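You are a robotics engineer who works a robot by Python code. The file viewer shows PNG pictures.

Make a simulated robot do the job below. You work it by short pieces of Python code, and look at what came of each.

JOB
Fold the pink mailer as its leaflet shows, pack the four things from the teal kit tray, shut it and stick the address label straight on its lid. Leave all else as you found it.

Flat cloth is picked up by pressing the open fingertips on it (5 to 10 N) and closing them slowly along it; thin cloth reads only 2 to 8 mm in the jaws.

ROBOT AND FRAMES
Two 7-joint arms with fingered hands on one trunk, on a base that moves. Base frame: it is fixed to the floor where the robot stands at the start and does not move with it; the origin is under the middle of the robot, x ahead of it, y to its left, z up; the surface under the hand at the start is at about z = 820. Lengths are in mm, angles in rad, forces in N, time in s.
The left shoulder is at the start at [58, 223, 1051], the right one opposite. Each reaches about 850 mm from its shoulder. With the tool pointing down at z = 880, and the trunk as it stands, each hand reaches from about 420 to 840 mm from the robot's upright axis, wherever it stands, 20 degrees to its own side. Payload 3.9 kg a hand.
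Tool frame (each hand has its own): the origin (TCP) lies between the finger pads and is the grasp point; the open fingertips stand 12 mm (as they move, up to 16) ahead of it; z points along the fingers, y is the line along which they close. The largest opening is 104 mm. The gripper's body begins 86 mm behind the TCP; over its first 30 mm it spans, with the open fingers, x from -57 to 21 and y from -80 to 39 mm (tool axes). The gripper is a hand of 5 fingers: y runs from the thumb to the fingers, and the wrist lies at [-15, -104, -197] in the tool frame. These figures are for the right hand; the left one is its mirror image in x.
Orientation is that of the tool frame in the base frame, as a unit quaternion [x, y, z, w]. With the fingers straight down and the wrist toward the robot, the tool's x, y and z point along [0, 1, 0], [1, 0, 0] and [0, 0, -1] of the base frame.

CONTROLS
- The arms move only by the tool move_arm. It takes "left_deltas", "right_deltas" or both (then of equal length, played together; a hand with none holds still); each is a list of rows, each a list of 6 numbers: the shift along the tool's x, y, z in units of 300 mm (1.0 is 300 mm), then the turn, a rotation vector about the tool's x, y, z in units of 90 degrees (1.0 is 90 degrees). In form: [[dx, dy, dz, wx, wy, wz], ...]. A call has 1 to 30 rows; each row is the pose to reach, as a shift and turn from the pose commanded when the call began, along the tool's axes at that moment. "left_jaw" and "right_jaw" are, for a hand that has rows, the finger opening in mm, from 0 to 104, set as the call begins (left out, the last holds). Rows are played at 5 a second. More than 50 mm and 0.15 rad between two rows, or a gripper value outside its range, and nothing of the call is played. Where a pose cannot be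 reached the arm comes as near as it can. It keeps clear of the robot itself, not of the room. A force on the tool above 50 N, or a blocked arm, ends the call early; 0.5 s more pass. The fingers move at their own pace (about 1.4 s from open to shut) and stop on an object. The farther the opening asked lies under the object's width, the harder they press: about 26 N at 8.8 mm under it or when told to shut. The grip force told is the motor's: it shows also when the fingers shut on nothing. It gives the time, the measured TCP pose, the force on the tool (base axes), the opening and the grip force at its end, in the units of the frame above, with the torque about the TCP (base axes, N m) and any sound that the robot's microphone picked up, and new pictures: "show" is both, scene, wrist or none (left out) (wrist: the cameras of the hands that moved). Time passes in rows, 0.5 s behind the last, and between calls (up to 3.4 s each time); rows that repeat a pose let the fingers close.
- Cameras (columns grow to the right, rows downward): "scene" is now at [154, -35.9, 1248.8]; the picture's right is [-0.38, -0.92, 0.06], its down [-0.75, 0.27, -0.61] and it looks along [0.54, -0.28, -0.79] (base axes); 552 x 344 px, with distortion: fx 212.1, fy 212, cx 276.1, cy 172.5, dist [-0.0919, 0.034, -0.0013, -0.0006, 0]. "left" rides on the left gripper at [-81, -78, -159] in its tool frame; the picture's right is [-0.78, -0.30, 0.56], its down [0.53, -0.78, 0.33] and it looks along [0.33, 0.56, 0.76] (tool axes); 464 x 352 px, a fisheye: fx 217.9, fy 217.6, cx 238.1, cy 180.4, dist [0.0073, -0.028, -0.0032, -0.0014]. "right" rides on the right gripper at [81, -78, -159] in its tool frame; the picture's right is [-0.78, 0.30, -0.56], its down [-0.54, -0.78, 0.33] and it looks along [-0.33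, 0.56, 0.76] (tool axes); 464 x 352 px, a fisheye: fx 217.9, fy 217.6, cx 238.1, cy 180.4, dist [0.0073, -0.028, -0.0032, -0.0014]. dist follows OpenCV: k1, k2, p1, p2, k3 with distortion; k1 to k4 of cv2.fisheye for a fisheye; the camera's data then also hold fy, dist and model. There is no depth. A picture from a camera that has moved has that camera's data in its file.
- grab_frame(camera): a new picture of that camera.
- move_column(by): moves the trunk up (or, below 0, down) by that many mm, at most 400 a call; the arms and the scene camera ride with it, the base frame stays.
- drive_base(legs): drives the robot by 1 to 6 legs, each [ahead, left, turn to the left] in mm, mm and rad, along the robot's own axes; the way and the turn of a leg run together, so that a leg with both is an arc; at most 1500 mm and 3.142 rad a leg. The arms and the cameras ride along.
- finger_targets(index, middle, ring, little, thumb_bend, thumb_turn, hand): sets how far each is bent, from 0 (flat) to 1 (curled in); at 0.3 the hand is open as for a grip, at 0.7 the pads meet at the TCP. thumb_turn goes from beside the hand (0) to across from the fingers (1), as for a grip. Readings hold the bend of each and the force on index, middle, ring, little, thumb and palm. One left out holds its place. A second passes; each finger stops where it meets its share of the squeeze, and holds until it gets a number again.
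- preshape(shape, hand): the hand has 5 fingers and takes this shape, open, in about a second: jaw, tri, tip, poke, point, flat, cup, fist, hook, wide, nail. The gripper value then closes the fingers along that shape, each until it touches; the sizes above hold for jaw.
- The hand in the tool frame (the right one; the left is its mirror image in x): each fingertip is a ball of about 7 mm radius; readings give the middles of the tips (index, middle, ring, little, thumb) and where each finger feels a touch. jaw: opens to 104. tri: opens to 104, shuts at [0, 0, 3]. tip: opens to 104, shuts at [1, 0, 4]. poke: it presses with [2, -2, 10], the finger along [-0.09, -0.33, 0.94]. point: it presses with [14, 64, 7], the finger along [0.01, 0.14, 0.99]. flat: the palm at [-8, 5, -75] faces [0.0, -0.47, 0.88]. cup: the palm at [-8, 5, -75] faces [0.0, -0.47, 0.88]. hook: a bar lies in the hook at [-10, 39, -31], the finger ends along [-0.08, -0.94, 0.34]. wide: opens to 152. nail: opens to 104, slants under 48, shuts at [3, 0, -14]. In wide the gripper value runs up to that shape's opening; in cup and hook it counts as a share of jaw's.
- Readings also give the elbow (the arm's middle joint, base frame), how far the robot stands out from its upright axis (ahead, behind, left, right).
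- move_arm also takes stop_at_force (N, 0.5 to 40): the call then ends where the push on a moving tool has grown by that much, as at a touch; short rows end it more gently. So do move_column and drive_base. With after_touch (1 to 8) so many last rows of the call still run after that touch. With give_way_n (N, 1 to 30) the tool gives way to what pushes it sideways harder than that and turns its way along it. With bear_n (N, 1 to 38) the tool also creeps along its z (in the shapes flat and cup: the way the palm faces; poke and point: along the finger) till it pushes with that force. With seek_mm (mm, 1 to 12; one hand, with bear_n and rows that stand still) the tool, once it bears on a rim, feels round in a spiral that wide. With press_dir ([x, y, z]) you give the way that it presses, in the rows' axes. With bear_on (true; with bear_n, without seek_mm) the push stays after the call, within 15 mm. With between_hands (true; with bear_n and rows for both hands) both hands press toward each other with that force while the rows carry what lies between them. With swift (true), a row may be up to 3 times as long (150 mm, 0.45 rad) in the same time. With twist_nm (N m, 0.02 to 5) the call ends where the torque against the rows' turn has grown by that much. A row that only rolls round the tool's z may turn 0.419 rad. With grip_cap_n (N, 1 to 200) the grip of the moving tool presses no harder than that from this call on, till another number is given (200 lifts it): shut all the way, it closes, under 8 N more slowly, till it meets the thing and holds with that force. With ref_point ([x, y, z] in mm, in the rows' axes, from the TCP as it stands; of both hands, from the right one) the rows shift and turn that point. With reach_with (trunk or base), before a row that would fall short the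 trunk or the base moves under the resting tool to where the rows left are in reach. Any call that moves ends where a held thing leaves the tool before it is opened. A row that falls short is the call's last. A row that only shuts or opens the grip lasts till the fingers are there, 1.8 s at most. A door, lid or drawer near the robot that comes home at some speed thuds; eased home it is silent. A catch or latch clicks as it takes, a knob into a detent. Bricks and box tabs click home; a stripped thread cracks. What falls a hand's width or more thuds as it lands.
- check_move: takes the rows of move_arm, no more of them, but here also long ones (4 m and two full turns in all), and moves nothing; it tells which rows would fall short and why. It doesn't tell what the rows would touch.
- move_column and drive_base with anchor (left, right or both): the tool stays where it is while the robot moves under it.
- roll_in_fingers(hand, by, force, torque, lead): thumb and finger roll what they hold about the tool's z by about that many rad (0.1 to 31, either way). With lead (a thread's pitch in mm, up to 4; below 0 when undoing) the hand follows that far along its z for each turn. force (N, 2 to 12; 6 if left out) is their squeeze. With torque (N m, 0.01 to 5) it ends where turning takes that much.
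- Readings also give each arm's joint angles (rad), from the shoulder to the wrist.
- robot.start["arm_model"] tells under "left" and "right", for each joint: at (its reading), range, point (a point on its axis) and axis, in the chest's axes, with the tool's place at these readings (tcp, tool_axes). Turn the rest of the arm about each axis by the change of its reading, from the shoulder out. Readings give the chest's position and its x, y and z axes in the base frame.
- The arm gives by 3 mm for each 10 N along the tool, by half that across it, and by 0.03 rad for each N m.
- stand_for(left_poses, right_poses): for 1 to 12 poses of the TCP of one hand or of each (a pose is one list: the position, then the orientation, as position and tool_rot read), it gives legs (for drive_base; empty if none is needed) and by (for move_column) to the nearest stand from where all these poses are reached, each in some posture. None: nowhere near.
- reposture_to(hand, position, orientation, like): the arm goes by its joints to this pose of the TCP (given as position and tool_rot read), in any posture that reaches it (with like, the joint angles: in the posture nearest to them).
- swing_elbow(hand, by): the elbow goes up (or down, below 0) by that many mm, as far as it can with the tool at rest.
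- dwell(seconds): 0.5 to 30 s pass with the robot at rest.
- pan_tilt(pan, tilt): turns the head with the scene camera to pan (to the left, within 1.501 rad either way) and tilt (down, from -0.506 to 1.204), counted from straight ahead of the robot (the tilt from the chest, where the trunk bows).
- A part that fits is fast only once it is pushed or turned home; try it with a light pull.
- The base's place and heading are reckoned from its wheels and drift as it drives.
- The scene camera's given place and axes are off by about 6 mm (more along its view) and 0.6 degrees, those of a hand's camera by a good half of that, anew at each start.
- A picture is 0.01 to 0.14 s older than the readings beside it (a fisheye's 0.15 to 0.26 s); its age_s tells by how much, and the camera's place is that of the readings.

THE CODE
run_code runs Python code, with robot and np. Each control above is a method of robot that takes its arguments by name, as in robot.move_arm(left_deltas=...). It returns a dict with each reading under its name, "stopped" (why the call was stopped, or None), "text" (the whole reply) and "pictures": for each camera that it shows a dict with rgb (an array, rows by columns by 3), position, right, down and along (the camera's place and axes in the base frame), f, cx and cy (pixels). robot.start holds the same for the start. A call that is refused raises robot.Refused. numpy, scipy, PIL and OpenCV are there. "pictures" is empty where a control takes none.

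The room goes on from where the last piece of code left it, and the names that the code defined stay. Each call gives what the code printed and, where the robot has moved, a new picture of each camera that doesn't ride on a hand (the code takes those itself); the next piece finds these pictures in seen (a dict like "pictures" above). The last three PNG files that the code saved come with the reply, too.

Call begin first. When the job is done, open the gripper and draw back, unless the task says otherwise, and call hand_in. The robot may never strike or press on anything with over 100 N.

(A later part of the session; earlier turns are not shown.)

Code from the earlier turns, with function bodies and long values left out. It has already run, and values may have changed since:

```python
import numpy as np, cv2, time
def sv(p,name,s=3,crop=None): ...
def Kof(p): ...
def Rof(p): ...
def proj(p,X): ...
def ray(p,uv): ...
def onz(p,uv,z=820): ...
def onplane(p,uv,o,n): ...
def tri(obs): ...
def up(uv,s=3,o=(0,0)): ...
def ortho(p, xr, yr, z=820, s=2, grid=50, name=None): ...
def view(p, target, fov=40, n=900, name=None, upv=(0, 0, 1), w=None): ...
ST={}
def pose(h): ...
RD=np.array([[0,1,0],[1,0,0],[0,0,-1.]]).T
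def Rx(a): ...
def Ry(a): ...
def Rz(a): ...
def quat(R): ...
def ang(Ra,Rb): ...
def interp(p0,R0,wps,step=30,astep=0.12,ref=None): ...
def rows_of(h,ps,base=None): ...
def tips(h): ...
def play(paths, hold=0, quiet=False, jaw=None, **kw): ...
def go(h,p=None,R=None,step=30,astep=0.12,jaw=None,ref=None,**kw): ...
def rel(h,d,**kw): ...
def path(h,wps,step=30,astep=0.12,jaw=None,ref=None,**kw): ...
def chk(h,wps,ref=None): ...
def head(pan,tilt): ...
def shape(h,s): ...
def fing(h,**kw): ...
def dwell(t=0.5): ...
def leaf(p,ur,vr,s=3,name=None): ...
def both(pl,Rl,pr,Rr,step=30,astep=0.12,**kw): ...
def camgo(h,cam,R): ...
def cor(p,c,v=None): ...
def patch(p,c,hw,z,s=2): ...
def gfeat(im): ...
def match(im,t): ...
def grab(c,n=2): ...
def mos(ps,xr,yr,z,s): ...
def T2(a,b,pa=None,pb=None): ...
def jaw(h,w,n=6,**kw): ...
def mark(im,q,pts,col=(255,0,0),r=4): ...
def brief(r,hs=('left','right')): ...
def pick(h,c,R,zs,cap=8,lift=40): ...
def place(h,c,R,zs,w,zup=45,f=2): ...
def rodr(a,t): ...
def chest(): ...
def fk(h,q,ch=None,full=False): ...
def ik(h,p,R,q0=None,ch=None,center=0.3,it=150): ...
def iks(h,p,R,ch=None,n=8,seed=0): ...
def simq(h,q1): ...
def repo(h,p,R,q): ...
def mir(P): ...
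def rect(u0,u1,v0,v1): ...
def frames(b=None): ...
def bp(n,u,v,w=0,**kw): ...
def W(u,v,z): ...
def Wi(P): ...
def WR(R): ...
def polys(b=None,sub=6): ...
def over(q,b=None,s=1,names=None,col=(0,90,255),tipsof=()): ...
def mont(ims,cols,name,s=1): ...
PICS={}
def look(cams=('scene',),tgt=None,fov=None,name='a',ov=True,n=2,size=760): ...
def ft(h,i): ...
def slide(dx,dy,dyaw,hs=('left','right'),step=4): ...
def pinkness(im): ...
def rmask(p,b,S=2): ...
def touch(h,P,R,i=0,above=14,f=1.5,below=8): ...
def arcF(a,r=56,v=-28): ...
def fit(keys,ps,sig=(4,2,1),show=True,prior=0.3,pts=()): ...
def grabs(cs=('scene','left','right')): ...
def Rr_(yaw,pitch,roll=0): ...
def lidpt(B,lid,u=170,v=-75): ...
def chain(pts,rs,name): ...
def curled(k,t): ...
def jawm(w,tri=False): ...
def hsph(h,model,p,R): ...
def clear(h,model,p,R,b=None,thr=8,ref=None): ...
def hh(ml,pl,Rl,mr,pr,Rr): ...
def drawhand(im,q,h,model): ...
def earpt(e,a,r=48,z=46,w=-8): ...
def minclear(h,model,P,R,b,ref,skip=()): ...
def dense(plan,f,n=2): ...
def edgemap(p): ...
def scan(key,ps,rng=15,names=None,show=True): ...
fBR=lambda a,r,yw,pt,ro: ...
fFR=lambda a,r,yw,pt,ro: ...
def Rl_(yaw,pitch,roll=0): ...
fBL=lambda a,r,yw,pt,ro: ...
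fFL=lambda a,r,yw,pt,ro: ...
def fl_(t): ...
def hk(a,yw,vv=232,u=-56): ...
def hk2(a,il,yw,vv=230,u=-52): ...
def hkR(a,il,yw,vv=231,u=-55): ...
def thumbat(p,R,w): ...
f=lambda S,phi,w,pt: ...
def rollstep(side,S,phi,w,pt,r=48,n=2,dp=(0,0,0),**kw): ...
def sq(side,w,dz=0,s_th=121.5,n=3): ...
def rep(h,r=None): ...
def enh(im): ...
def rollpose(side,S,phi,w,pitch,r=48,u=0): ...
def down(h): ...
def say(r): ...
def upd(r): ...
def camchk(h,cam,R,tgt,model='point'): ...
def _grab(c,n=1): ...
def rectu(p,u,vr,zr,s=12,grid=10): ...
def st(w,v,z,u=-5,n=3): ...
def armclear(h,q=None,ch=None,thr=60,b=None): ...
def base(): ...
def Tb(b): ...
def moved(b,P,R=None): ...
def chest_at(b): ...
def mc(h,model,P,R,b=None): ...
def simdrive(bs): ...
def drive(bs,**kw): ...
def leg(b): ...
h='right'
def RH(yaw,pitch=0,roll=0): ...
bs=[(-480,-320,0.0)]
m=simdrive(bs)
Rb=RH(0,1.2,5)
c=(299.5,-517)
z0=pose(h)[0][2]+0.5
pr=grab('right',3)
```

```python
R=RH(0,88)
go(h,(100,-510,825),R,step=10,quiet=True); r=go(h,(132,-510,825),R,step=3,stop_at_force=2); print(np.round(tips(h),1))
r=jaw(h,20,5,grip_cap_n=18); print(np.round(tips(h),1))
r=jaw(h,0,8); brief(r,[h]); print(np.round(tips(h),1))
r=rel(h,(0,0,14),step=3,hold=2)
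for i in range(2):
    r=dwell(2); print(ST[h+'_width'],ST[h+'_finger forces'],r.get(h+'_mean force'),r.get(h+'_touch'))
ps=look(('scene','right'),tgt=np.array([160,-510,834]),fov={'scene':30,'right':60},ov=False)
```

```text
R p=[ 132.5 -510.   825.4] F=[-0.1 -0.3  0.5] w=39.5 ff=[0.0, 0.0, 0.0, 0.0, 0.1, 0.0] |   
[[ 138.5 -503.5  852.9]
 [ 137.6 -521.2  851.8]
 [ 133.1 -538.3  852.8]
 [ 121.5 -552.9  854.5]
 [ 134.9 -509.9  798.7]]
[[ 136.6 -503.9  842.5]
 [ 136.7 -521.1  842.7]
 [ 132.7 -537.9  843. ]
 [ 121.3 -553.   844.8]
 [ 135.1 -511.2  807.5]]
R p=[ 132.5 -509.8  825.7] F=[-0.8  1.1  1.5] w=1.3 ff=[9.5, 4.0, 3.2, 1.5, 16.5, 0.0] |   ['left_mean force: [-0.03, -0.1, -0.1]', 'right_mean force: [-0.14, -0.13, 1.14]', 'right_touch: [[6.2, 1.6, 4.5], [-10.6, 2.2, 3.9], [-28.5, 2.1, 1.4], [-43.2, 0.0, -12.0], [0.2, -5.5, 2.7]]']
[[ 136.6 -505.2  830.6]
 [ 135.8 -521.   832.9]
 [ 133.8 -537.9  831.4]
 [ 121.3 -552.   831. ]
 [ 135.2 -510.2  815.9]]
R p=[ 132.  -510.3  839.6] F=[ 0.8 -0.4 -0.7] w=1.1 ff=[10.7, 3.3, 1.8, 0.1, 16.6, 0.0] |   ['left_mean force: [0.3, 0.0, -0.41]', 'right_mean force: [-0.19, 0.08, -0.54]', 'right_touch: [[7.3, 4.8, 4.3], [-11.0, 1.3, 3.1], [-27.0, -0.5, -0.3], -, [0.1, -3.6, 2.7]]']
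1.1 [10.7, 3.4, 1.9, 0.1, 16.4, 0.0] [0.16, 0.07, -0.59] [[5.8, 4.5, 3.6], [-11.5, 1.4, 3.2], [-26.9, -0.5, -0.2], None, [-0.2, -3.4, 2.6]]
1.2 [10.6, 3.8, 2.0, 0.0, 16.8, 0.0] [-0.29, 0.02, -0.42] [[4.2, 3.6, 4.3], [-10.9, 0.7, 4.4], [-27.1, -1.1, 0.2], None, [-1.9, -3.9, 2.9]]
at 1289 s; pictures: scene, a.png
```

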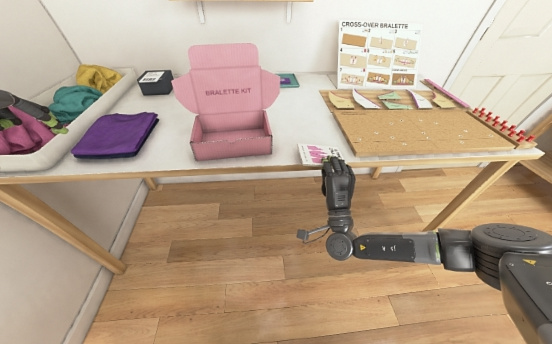

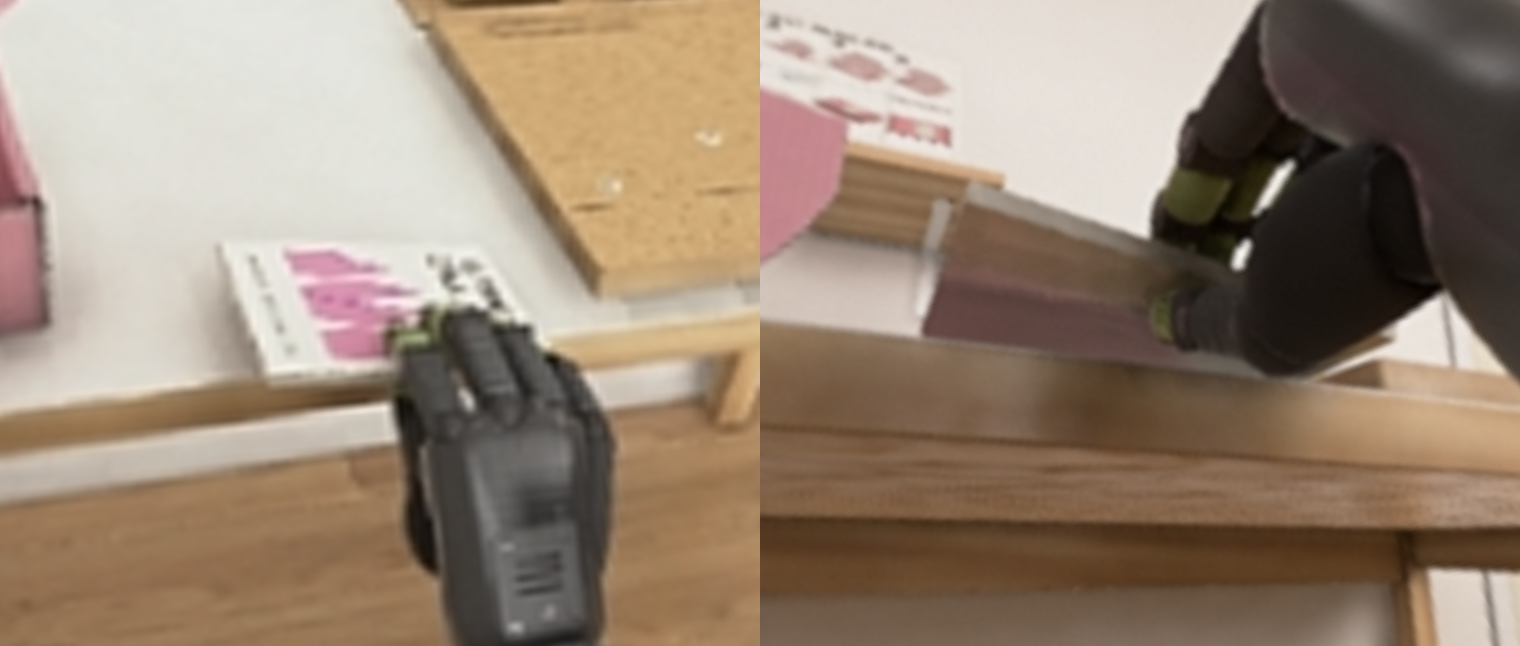

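```python
wps=[]
for th in (20,35,50,62):
    wps.append((np.array([219-86*np.cos(np.radians(th)),-510,826+86*np.sin(np.radians(th))]),RH(0,90-th)))
wps.append((np.array([200,-510,925.]),RH(0,25)))
print(chk(h,wps))
r=path(h,wps,step=8,astep=0.06,hold=2); print(ST[h+'_joint angles'],ST[h+'_fingertips'])
ps=look(('scene','right'),tgt=np.array([210,-510,880]),fov={'scene':30,'right':70},ov=False)
```

```text
every row is in reach
right fingertips at the last pose, as now bent (base frame): [[209.0, -507.0, 926.0], [208.0, -521.0, 925.0], [203.0, -538.0, 927.0], [197.0, -553.0, 939.0], [193.0, -510.0, 919.0]]
R p=[ 199.5 -509.7  927. ] F=[-0.4  0.7 -0.1] w=1.2 ff=[9.8, 2.9, 1.2, 0.2, 14.4, 0.0] |   ['left_mean force: [-0.05, 0.0, 0.18]', 'right_mean force: [0.12, -0.07, -0.53]', 'right_touch: [[5.9, 4.0, 3.6], [-10.6, 2.3, 3.4], [-24.9, -0.2, 0.3], -, [-1.9, -4.2, 3.0]]']
[1.894, 0.805, -1.663, 1.759, 0.653, -1.021, 1.271] [[5.3, 8.3, 3.6], [-11.2, 7.3, 3.0], [-26.7, 5.0, 0.4], [-41.9, 3.2, -11.4], [-0.2, -9.7, 2.8]]
at 1294 s; pictures: scene, a.png
```

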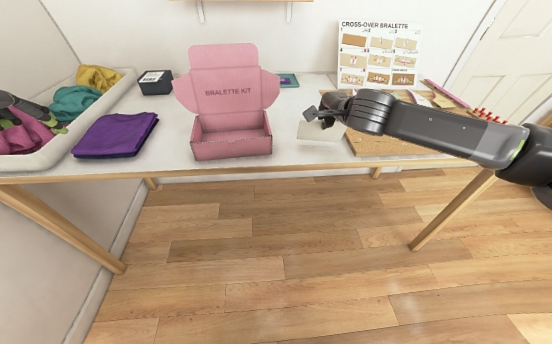

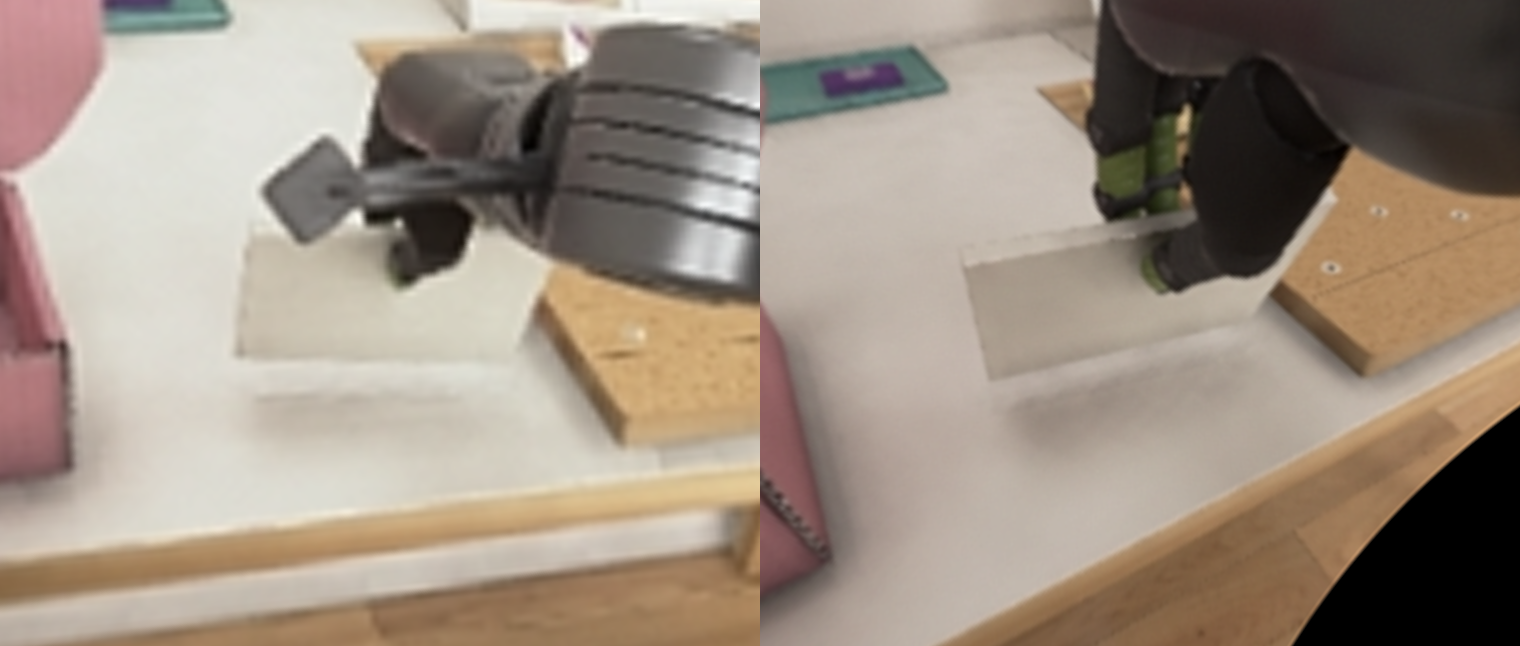

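```python
qs,qr=PICS['scenev'],PICS['rightv']
C=[]
for a,b in [((246,240),(206,265)),((236,356),(229,379)),((512,358),(494,316))]:
    X,e_=tri([(qs,a),(qr,b)]); p,R=pose(h); C.append(R.T@(X-p)); print(np.round(X,1),e_,np.round(C[-1],1))
fit(['x','y','yaw'],[PICS['scene']])
for pt,u,z in [(25,10,170),(30,15,95),(35,12,72),(42,2,62),(48,-5,54)]:
    P=W(u,0,z); R=Rr_(0,pt); print(pt,clear(h,jawm(8),P,R,thr=15),np.round(ik(h,P,R)[1:],2))
```

```text
[ 224.4 -448.6  922. ] [2.13, 2.77] [61.  20.4 15.5]
[ 237.2 -448.5  850.3] [2.74, 2.92] [60.7  1.1 85.8]
[ 217.8 -583.5  846. ] [0.83, 0.78] [-74.3 -18.4  80.6]
{'x': 264.8, 'y': -250.38, 'yaw': 3.55} 45
25  [0.   0.38]
30  [0.   0.41]
35  [0.   0.44]
42 t0/F:8 t1/F:13 [0.   0.47]
48 t0/F:-5 t1/F:0 [0.   0.48]
at 1294 s; pictures: none, as the robot has not moved
```

```python
bref=np.array([-7,-8.5,83.5])
def Rbk(pt): return Rr_(0,pt)@Rz(-8)
for pt in (20,25,30,35,40):
    for th in (50,40,30,22,15):
        P=W(62-84*np.cos(np.radians(th)),7,6+84*np.sin(np.radians(th)))
        print(pt,th,np.round(Wi(P)),clear(h,jawm(14),P,Rbk(pt),thr=10))
```

```text
20 50 [ 8.  7. 70.] 
20 40 [-2.  7. 60.] 
20 30 [-11.   7.  48.] t0/F:9
20 22 [-16.   7.  37.] t0/F:-1 t1/F:4
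20 15 [-19.   7.  28.] t0/F:-7 t1/F:-2 t2/base:10
25 50 [ 8.  7. 70.] 
25 40 [-2.  7. 60.] 
25 30 [-11.   7.  48.] t0/F:4 t1/F:9
25 22 [-16.   7.  37.] t0/F:-5 t1/F:-0
25 15 [-19.   7.  28.] t0/F:-12 t1/F:-7 t2/base:9
30 50 [ 8.  7. 70.] 
30 40 [-2.  7. 60.] 
30 30 [-11.   7.  48.] t0/F:-0 t1/F:5
30 22 [-16.   7.  37.] t0/F:-9 t1/F:-4
30 15 [-19.   7.  28.] t0/F:-15 t1/F:-10 t2/base:8
35 50 [ 8.  7. 70.] 
35 40 [-2.  7. 60.] t0/F:8
35 30 [-11.   7.  48.] t0/F:-4 t1/F:1
35 22 [-16.   7.  37.] t0/F:-13 t1/F:-8
35 15 [-19.   7.  28.] t0/F:-13 t1/F:-9 t2/base:7 t2/table:9
40 50 [ 8.  7. 70.] 
40 40 [-2.  7. 60.] t0/F:4 t1/F:9
40 30 [-11.   7.  48.] t0/F:-8 t1/F:-3
40 22 [-16.   7.  37.] t0/F:-15 t1/F:-10
40 15 [-19.   7.  28.] t0/F:-12 t1/F:-10 t2/base:6 t2/table:9
at 1294 s; pictures: none, as the robot has not moved
```

```python
R=Rbk(25); p,R0=pose(h)
b0=p+R0@bref
wps=[(b0+[0,10,70],R),(W(10,0,100),R),(W(45,0,60),R),(W(56,0,14),R)]
print(chk(h,wps,ref=bref))
r=path(h,wps,ref=bref,step=16,hold=2)
ps=look(('scene','right'),tgt=W(20,0,40),fov={'scene':30,'right':80},ov=False)
```

```text
every row is in reach
right fingertips at the last pose, as now bent (base frame): [[299.0, -233.0, 910.0], [302.0, -250.0, 910.0], [301.0, -266.0, 914.0], [297.0, -282.0, 925.0], [285.0, -242.0, 904.0]]
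R p=[ 292.5 -241.   911. ] F=[ 0.4  0.3 -0.9] w=1.3 ff=[11.4, 1.7, 1.5, 0.9, 15.8, 0.0] |   ['left_mean force: [0.34, -0.29, -0.62]', 'right_mean force: [-0.06, 0.08, -0.47]', 'right_touch: [[9.9, 3.7, 3.0], [-10.0, 1.4, 3.0], [-27.0, -1.0, -0.6], [-41.0, -2.4, -12.2], [1.5, -4.4, 3.3]]']
at 1301 s; pictures: scene, a.png
```

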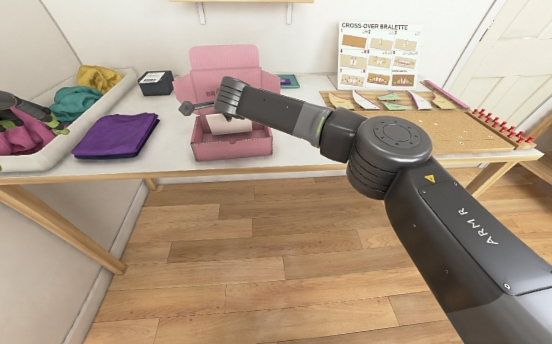

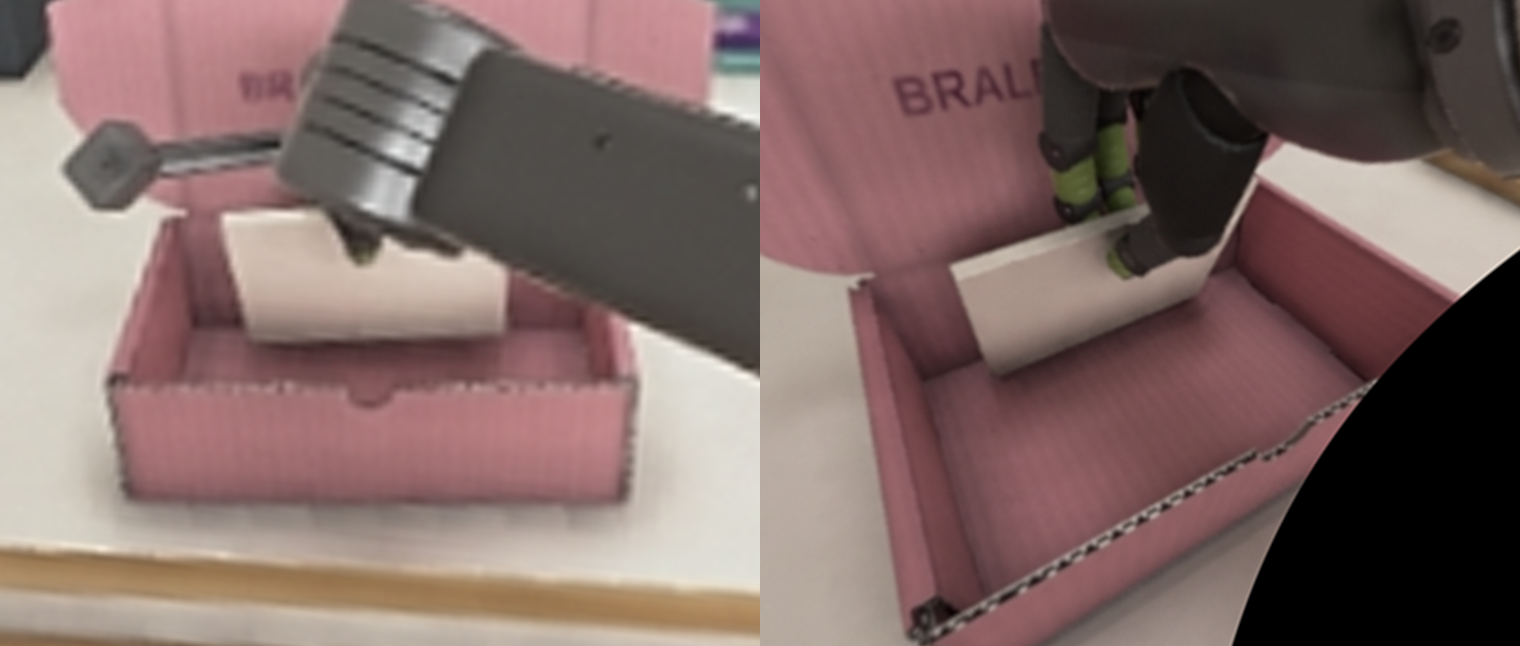

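```python
r=go(h,W(56,0,-3),R,ref=bref,step=1.5,stop_at_force=1.5)
p,R0=pose(h); pb=Wi(p+R0@bref); pt_=Wi(p); print(pb,pt_)
L=np.hypot(pb[0]-pt_[0],pt_[2]-pb[2]); th0=np.degrees(np.arctan2(pt_[2]-pb[2],pb[0]-pt_[0])); print(L,th0)
jaw(h,0,3,grip_cap_n=5)
for th,pt in [(62,28),(52,32),(44,33)]:
    r=go(h,W(pb[0]-L*np.cos(np.radians(th)),pt_[1],pb[2]+L*np.sin(np.radians(th))),Rbk(pt),step=4,astep=0.05)
    if r['stopped']: break
ps=look(('scene','right'),tgt=W(10,0,30),fov={'scene':30,'right':80},ov=False)
```

```text
R p=[ 291.8 -241.   905.3] F=[ 0.4 -0.4 -1.6] w=1.6 ff=[11.7, 1.8, 1.7, 0.1, 15.2, 0.0] |  STOP stopped in row 6 (right hand): the force on the tool changed by as muc ['right_touch: [[7.2, 2.9, 3.6], [-10.5, 1.2, 3.4], [-27.1, -0.9, -0.1], -, [-0.6, -5.0, 2.6]]']
[55.826 -0.947  6.444] [27.529  7.69  85.3  ]
83.77882982831204 70.25990413791095
R p=[ 280.1 -241.6  900.1] F=[ 0.3  0.2 -0.4] w=1.2 ff=[4.0, 0.7, 0.1, 0.0, 4.9, 0.1] |   ['right_touch: [[7.5, 2.3, 5.4], [-10.0, 0.4, 4.2], -, -, [-0.3, -6.3, 3.3]]']
R p=[ 268.7 -241.8  892.9] F=[-0.3 -0.7  0.6] w=1.1 ff=[4.7, 0.6, 0.0, 0.1, 5.0, 0.1] |   ['right_touch: [[6.8, 2.9, 5.1], [-10.3, -0.1, 4.6], -, -, [-1.3, -5.7, 3.0]]']
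R p=[ 259.6 -243.   885. ] F=[ 0.  -0.2  0.3] w=0.7 ff=[5.5, 0.6, 0.1, 0.1, 5.7, 0.0] |   ['right_touch: [[7.3, 1.6, 5.8], [-9.7, 0.9, 5.7], -, -, [0.5, -7.2, 0.5]]']
at 1308 s; pictures: scene, a.png
```

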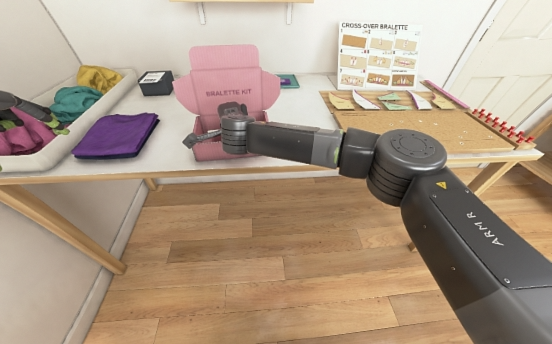

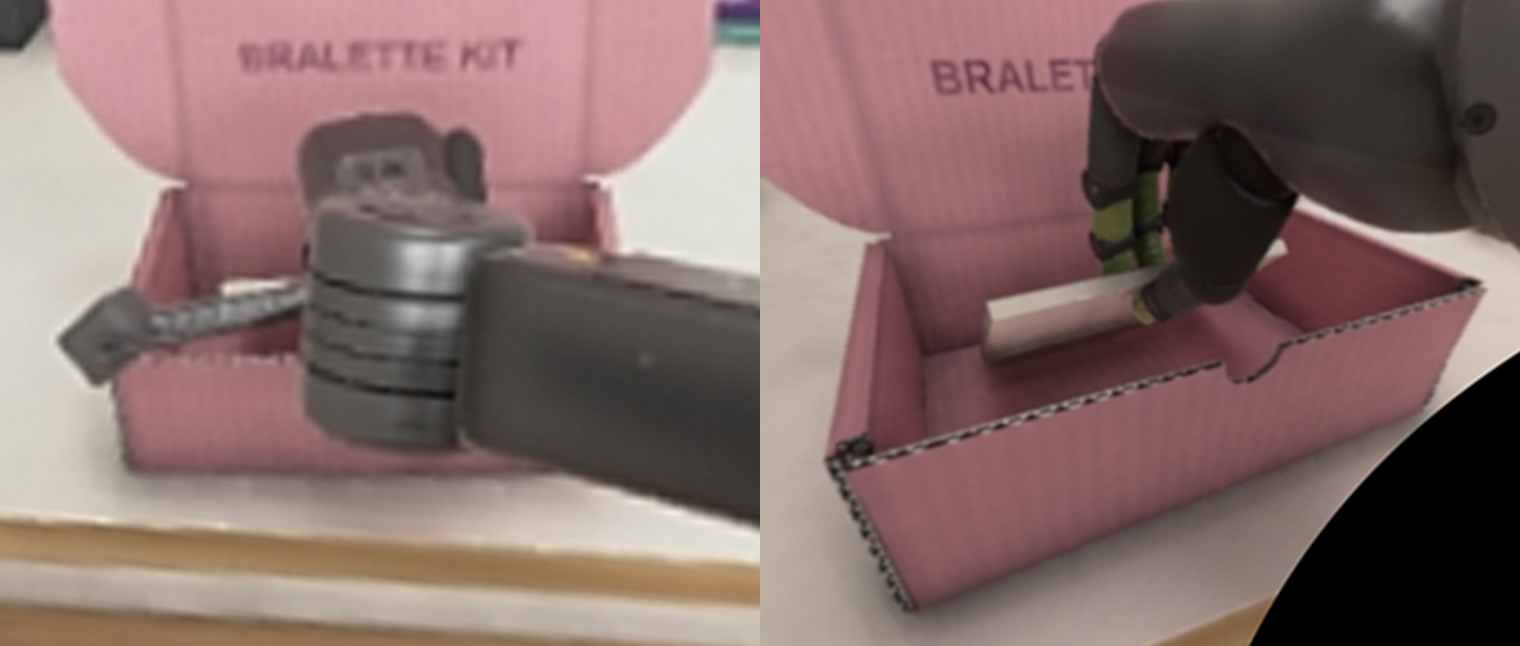

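```python
def ladder(th,pt,w=22):
    R=Rbk(pt); E=W(56-100*np.cos(np.radians(th)),7.5,3+100*np.sin(np.radians(th)))
    return E+R@np.array([0,w/2-2,5.]),R
for th,pt in [(38,25),(32,16),(27,8),(22,2),(18,-2),(14,-5)]:
    P,R=ladder(th,pt); print(th,pt,np.round(Wi(P)),clear(h,jawm(22),P,R,thr=10),np.round(ik(h,P,R)[1:],2))
```

```text
38 25 [-13.   9.  64.]  [0.   0.46]
32 16 [-19.   9.  54.] t1/F:10 [0.   0.43]
27 8 [-24.   9.  45.] t1/F:7 [0.   0.38]
22 2 [-28.   9.  36.] t1/F:5 t0/F:6 [0.   0.32]
18 -2 [-30.   9.  29.] t0/F:3 t1/F:3 t2/F:8 [0.   0.28]
14 -5 [-33.   9.  21.] t0/F:0 t1/F:3 f1_2/base:6 f0_2/base:7 t2/F:7 f1_2/table:9 f0_2/table:9 t2/base:10 [0.   0.23]
at 1308 s; pictures: none, as the robot has not moved
```

```python
for th,pt,w in [(41,30,10),(38,26,18),(35,22,26),(32,18,34),(29,14,42),(25,10,50),(21,7,56),(16,4,60),(10,2,64)]:
    P,R=ladder(th,pt,w); P[2]=max(P[2],820+24)
    cl=clear(h,jawm(w),P,R,thr=4)
    r=go(h,P,R,step=4,astep=0.04,jaw=w,quiet=True,grip_cap_n=200)
    print(th,np.round(Wi(P)),cl,ST[h+'_finger forces'],np.round(ST[h+'_force'],1),r.get(h+'_touch'))
    if r['stopped'] and 'left the tool' not in r['stopped']: break
ps=look(('scene','right'),tgt=W(10,0,30),fov={'scene':30,'right':80},ov=False)
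```

```text
41 [-14.   8.  66.]  [0.0, 0.0, 0.0, 0.0, 0.3, 0.1] [0.  0.3 0. ] None
38 [-14.   8.  63.]  [0.0, 0.1, 0.0, 0.0, 0.2, 0.1] [-0.5 -0.4 -0.1] None
35 [-14.   9.  60.]  [0.1, 0.0, 0.0, 0.0, 0.1, 0.1] [ 0.3  0.2 -0.1] None
32 [-13.  10.  56.]  [0.1, 0.0, 0.0, 0.0, 0.3, 0.0] [ 0.1 -0.1  0.2] None
29 [-12.  10.  51.]  [0.0, 0.0, 0.0, 0.0, 0.1, 0.0] [-0.4 -0.2 -0.1] None
25 [-11.  11.  44.]  [0.1, 0.0, 0.0, 0.0, 0.0, 0.0] [-0.7 -0.8  1.3] None
21 [-11.  11.  37.]  [0.0, 0.0, 0.1, 0.0, 0.0, 0.0] [ 0.3  0.  -0.5] None
16 [-12.  11.  28.] t0/F:2 [0.0, 0.0, 0.0, 0.0, 0.1, 0.0] [-0.5  0.1  0.4] None
10 [-13.  12.  24.] t0/F:1 [0.1, 0.0, 0.1, 0.0, 0.0, 0.0] [0.1 0.2 0.6] None
at 1316 s; pictures: scene, a.png
```

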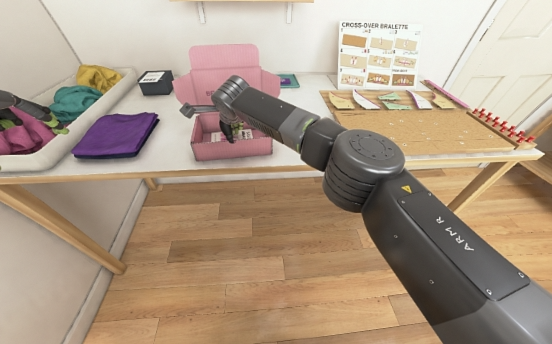

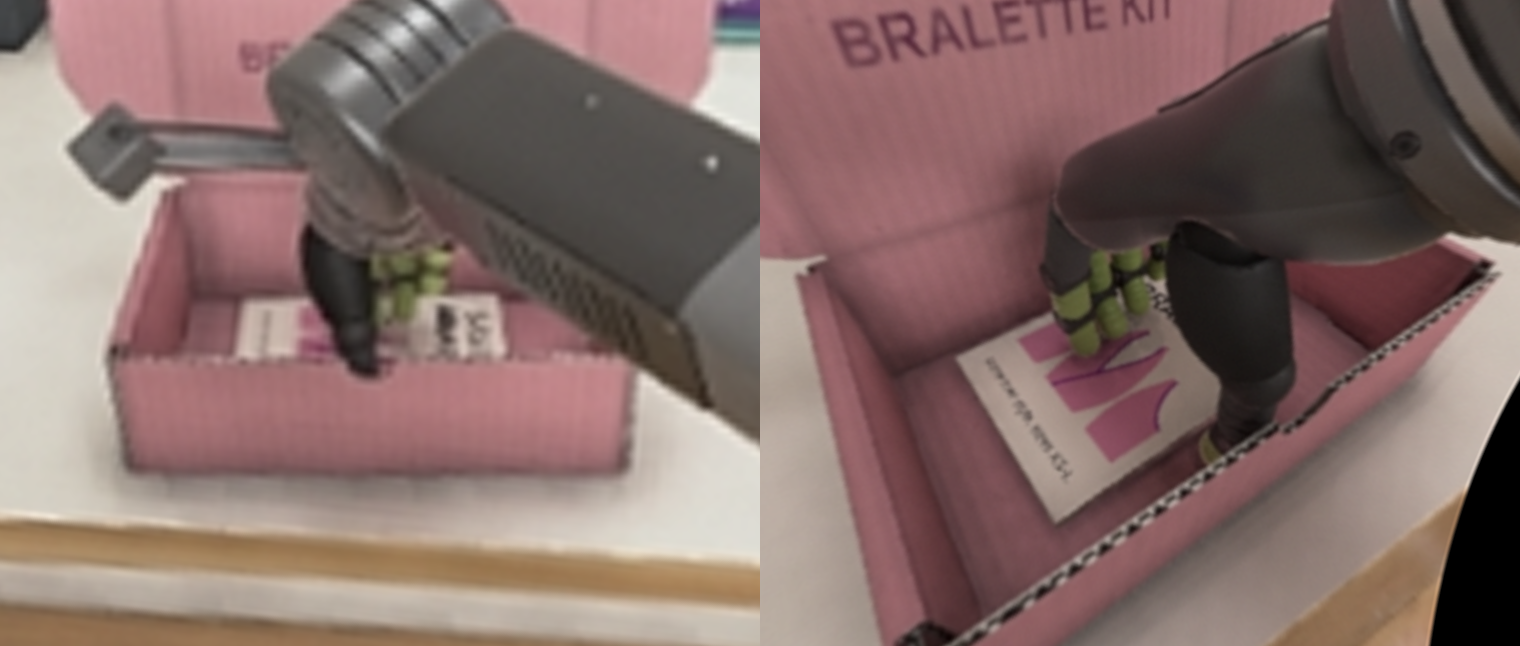

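```python
go(h,W(-8,10,110),Rbk(5),step=15,quiet=True)
go(h,W(-70,-150,170),RH(5),quiet=True)
b0=base()
go('right',(b0[0]+560,b0[1]-350,975),RH(10),quiet=True)
go('left',(b0[0]+560,b0[1]+370,975),RH(-10),quiet=True)
shape('right','tri'); shape('left','tri')
print(ST['left_joint angles'],ST['right_joint angles'])
bs=[(-250,-262,0.0),(-20,-262,0.0)]; m=simdrive(bs); print(m)
ch=chest_at(bs[-1])
for hh_,P,R in [('right',(745,-470,832),RD),('left',(620,-146,830),RH(-9)),('left',(735,-152,830),RD)]:
    q,e_,mg=ik(hh_,np.array(P,float),R,ch=ch); print(hh_,P,round(e_,1),round(mg,2),armclear(hh_,q,ch))
if min(m.values())>40:
    drive(bs); head(0,0.65)
    ps=grabs(); fit(['x','y','yaw'],[ps[0]])
    print(pose('left')[0],pose('right')[0])
```

```text
[2.025, 1.196, -1.477, 1.663, 1.511, -1.278, 0.311] [1.915, 1.178, -1.333, 1.71, 1.445, -1.333, 0.375]
{'left': 148, 'right': 176}
right (745, -470, 832) 0.0 0.77 ((108, 'upper/DR'), array([ 356., -586., 1004.]), array([ 641., -485., 1029.]))
left (620, -146, 830) 0.0 0.79 ((70, 'fore/DL'), array([ 331.,  122., 1005.]), array([ 519., -115., 1027.]))
left (735, -152, 830) 0.0 0.63 ((31, 'upper/DL'), array([ 369.,   15., 1006.]), array([ 631., -137., 1027.]))
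base [-251.5 -263.3   -0. ] None
base [ -22.3   -261.7     -0.002] None
{'x': 261.4, 'y': -249.54, 'yaw': 3.74} 646
[539.  104.4 973.5] [ 535.6 -617.5  973.7]
at 1332 s; pictures: scene
```

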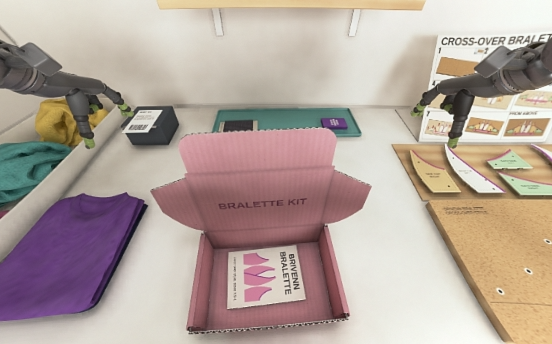

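```python
DISP=[grab('left',4),grab('scene',4)]
sv(view(DISP[0],(700,100,890),fov=50,n=700,w=900)['rgb'],'b',1)
path('left',[((545,-30,930),RH(-10)),((570,-90,885),RH(-9))],jaw=76,quiet=True); print(armclear('left'))
path('right',[((600,-560,900),RH(0)),((700,-525,875),RH(0))],jaw=70,quiet=True); print(armclear('right'))
pl=grab('left',4); pr=grab('right',4)
a=ortho(pl,(560,800),(-260,-40),z=832,s=3); b=ortho(pr,(600,840),(-580,-360),z=842,s=3)
mont([a,b],2,'a'); print(pl['position'],pr['position'])
```

```text
((93, 'fore/DL'), array([ 282.,  184., 1064.]), array([ 467.,  -55., 1086.]))
((168, 'upper/DR'), array([ 323., -659., 1040.]), array([ 597., -535., 1074.]))
[ 475.819 -157.218 1041.361] [ 623.074 -436.878 1032.958]
at 1337 s; pictures: scene, b.png, a.png
```

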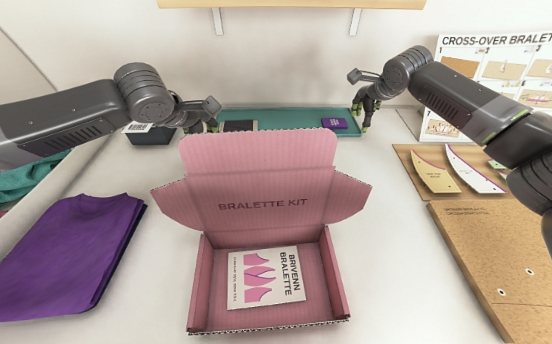

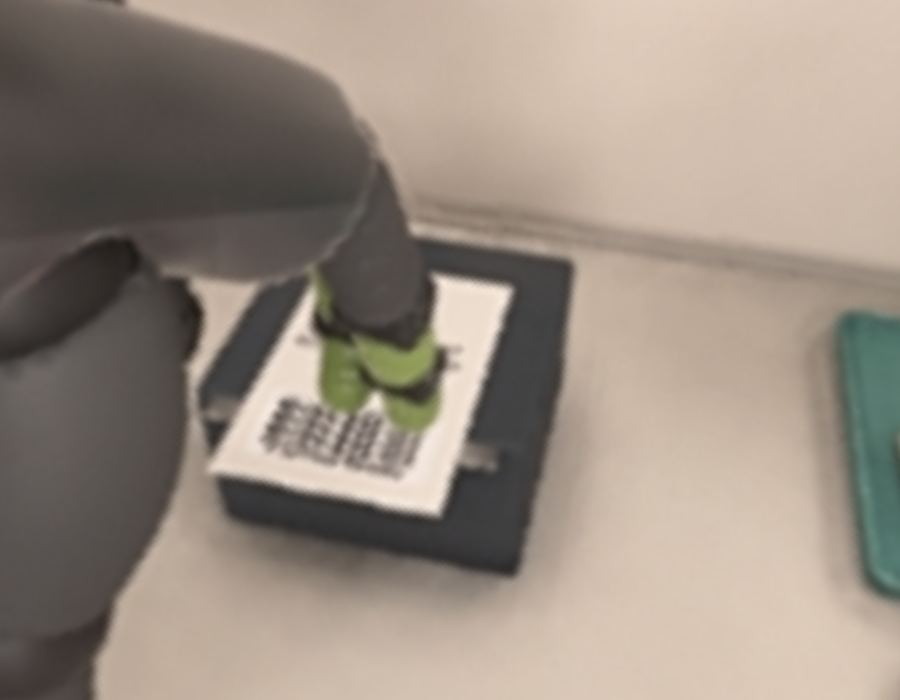

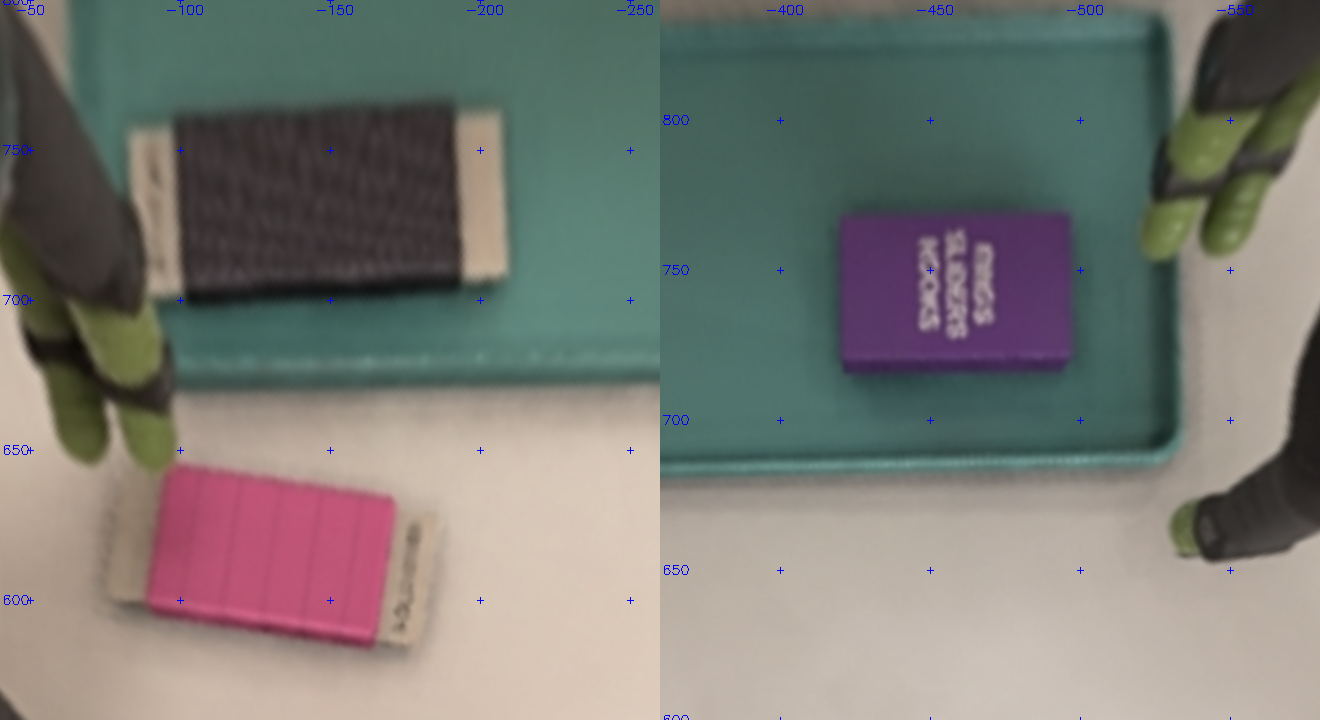

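```python
pick('left',(615,-130),RH(-8),820,cap=8,lift=35)
print(armclear('left'))
pick('right',(744,-459),RH(0.5),826,cap=8,lift=30)
print(armclear('right'))
for i in range(2):
    r=dwell(2); print([(ST[k+'_width'],ST[k+'_finger forces'],r.get(k+'_touch')) for k in ('left','right')])
pl=grab('left',2); pr=grab('right',2)
mont([view(pl,pose('left')[0],fov=60,n=600,w=700)['rgb'],view(pr,pose('right')[0],fov=60,n=600,w=700)['rgb']],2,'a')
```

```text
L p=[ 614.6 -130.7  832.2] F=[-0.4 -0.3  1.1] w=74.4 ff=[0.0, 0.9, 0.1, 0.0, 0.0, 0.0] |  STOP stopped in row 5 (left hand): the force on the tool changed by as much ['left_touch: [-, [12.3, 46.1, 11.6], -, -, -]']
L p=[ 613.6 -131.   833. ] F=[ 0.3  0.5 -0.6] w=44.7 ff=[3.6, 4.0, 0.1, 0.0, 7.3, 0.1] |   ['left_mean force: [-0.08, -0.05, 0.17]', 'left_touch: [[-9.8, 23.8, 3.9], [8.3, 24.1, 3.4], -, -, [0.2, -25.7, 3.1]]', 'right_mean force: [0.0, 0.05, -0.1]']
[[-9.5, 29.8, 4.1], [7.5, 29.9, 3.9], [24.9, -4.5, -65.0], [37.2, -6.4, -70.3], [-0.4, -31.3, 2.6]]
L p=[ 613.2 -132.6  867. ] F=[ 0.6  0.5 -0.5] w=44.7 ff=[3.6, 3.9, 0.0, 0.0, 7.4, 0.0] |   ['left_touch: [[-8.6, 24.2, 4.1], [8.2, 24.3, 3.6], -, -, [-0.2, -25.4, 2.9]]']
((88, 'fore/DL'), array([ 322.,  136., 1053.]), array([ 511., -100., 1067.]))
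R p=[ 744.9 -460.8  836.2] F=[ 0.1 -0.3  1.1] w=69.5 ff=[0.0, 1.0, 0.0, 0.0, 0.0, 0.0] |  STOP stopped in row 6 (right hand): the force on the tool changed by as muc ['left_touch: [[-9.7, 23.6, 4.1], [8.1, 24.3, 4.5], -, -, [0.1, -26.3, 3.5]]', 'right_touch: [-, [-12.6, 41.6, 11.8], -, -, -]']
R p=[ 744.5 -460.8  836.7] F=[-0.7  0.4  1.1] w=44.0 ff=[4.3, 4.6, 0.0, 0.0, 8.4, 0.0] |   ['left_mean force: [-0.08, 0.02, -0.14]', 'left_touch: [[-9.4, 23.5, 3.4], [7.9, 23.7, 3.7], -, -, [0.2, -26.2, 3.2]]', 'right_mean force: [0.17, 0.1, 0.64]', 'right_touch: [[9.4, 22.7, 3.9], [-9.2, 24.0, 5.5], -, -, [-0.1, -27.0, 3.0]]']
[[8.5, 28.7, 3.4], [-7.9, 28.3, 4.7], [-24.7, -4.5, -65.1], [-36.5, -5.6, -71.2], [0.0, -32.9, 2.9]]
R p=[ 745.5 -460.6  867.1] F=[ 0.3  0.7 -0.2] w=44.0 ff=[4.5, 3.9, 0.0, 0.1, 8.4, 0.1] |   ['left_touch: [[-9.2, 23.8, 4.4], [8.1, 23.6, 3.7], -, -, [0.0, -26.2, 3.0]]', 'right_touch: [[8.8, 22.9, 3.6], [-9.1, 22.7, 3.7], -, -, [-0.1, -27.6, 2.9]]']
((107, 'upper/DR'), array([ 358., -582., 1036.]), array([ 639., -473., 1067.]))
[(45.0, [3.9, 3.8, 0.1, 0.0, 7.8, 0.0], [[-8.3, 24.8, 4.0], [7.9, 24.4, 4.0], None, None, [-0.8, -25.7, 2.5]]), (44.0, [4.4, 3.9, 0.1, 0.0, 8.3, 0.0], [[8.6, 23.0, 4.5], [-9.1, 23.5, 3.9], None, None, [-0.7, -27.6, 3.1]])]
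[(45.0, [3.4, 4.4, 0.0, 0.2, 7.8, 0.0], [[-8.8, 24.1, 4.4], [7.8, 24.7, 4.1], None, None, [-0.1, -24.6, 2.7]]), (44.8, [4.4, 3.8, 0.0, 0.0, 8.4, 0.1], [[8.4, 22.9, 3.7], [-8.8, 23.0, 4.5], None, None, [1.5, -27.2, 3.0]])]
at 1358 s; pictures: scene, a.png
```

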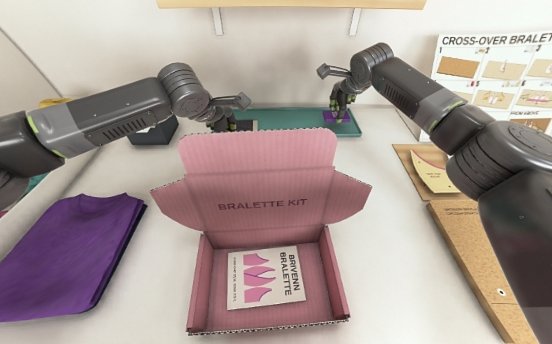

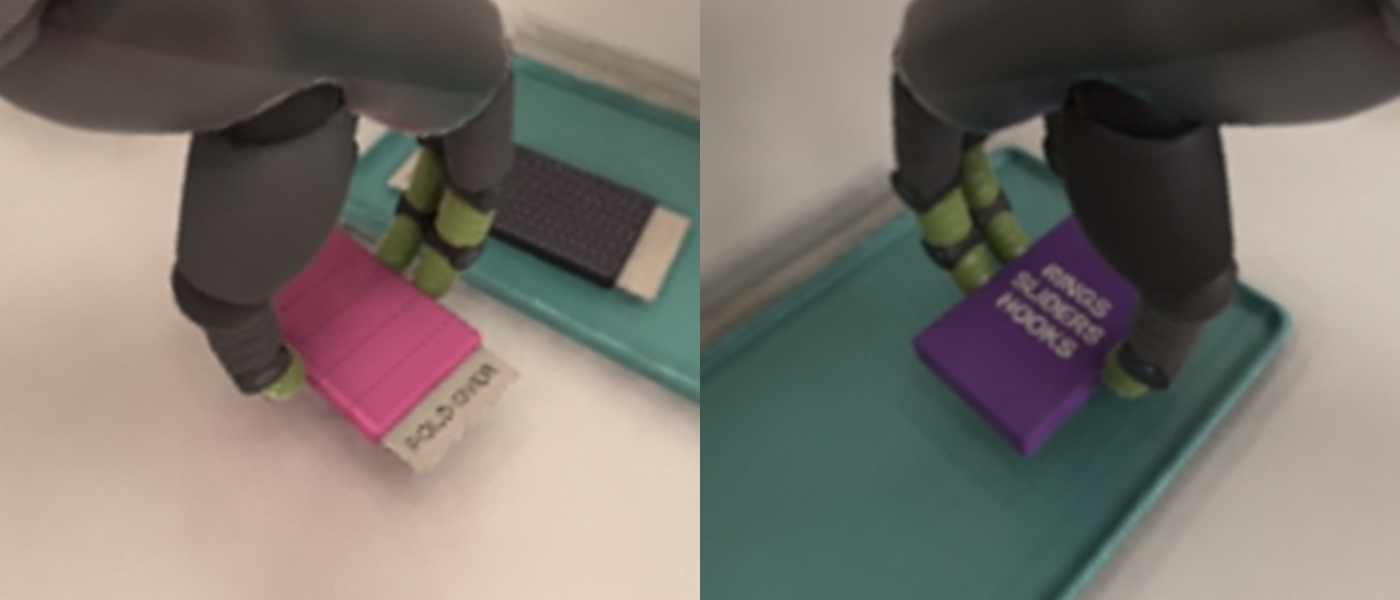

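```python
path('left',[((550,-40,895),RH(-9)),((530,70,915),RH(-10))],step=20,quiet=True)
path('right',[((620,-540,885),RH(5)),((560,-580,910),RH(10))],step=20,quiet=True)
bs=[(-335,-258,0.0)]; m=simdrive(bs); print(m)
if min(m.values())>40:
    drive(bs); head(0,0.62)
    ps=grabs(); fit(['x','y','yaw'],[ps[0]]); fit(['x','y','yaw','B','DR','DL'],ps)
    for hh_,sg,Rf in (('left',1,Rl_),('right',-1,Rr_)):
        for u in (0,6):
            P=W(u,sg*38,22); print(hh_,u,clear(hh_,jawm(56,True),P,Rf(90,0),thr=15),'|',clear(hh_,jawm(56,True),P+[0,0,75],Rf(90,0),thr=15))
    print([(ST[k+'_width'],ST[k+'_finger forces']) for k in ('left','right')])
    look(('left','right','scene'),ov=True)
```

```text
{'left': 94, 'right': 105}
base [-324.3   -260.9      0.003] None
{'x': 266.02, 'y': -247.49, 'yaw': 3.79} 160
{'x': 266.02, 'y': -248.03, 'yaw': 4.19, 'B': 82.94, 'DR': 20.89, 'DL': 3.53} 733
left 0 f0_2/base:9 f1_2/base:9 t2/base:9 f0_2/table:11 f1_2/table:11 t2/table:11 t0/sL:12 t0/IL:12 | 
left 6 f0_2/base:9 f1_2/base:9 t2/base:9 f0_2/table:11 f1_2/table:11 t2/table:11 t0/sL:12 t0/IL:12 | 
right 0 f0_2/base:9 f1_2/base:9 t2/base:9 f0_2/table:11 f1_2/table:11 t2/table:11 t0/sR:12 t0/IR:12 wrist/DR:12 | 
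right 6 wrist/DR:7 f0_2/base:9 f1_2/base:9 t2/base:9 f0_2/table:11 f1_2/table:11 t2/table:11 t0/sR:12 t0/IR:12 | 
[(44.6, [3.5, 4.0, 0.0, 0.1, 7.8, 0.1]), (44.8, [4.3, 4.1, 0.1, 0.1, 8.4, 0.0])]
at 1368 s; pictures: scene, a.png
```

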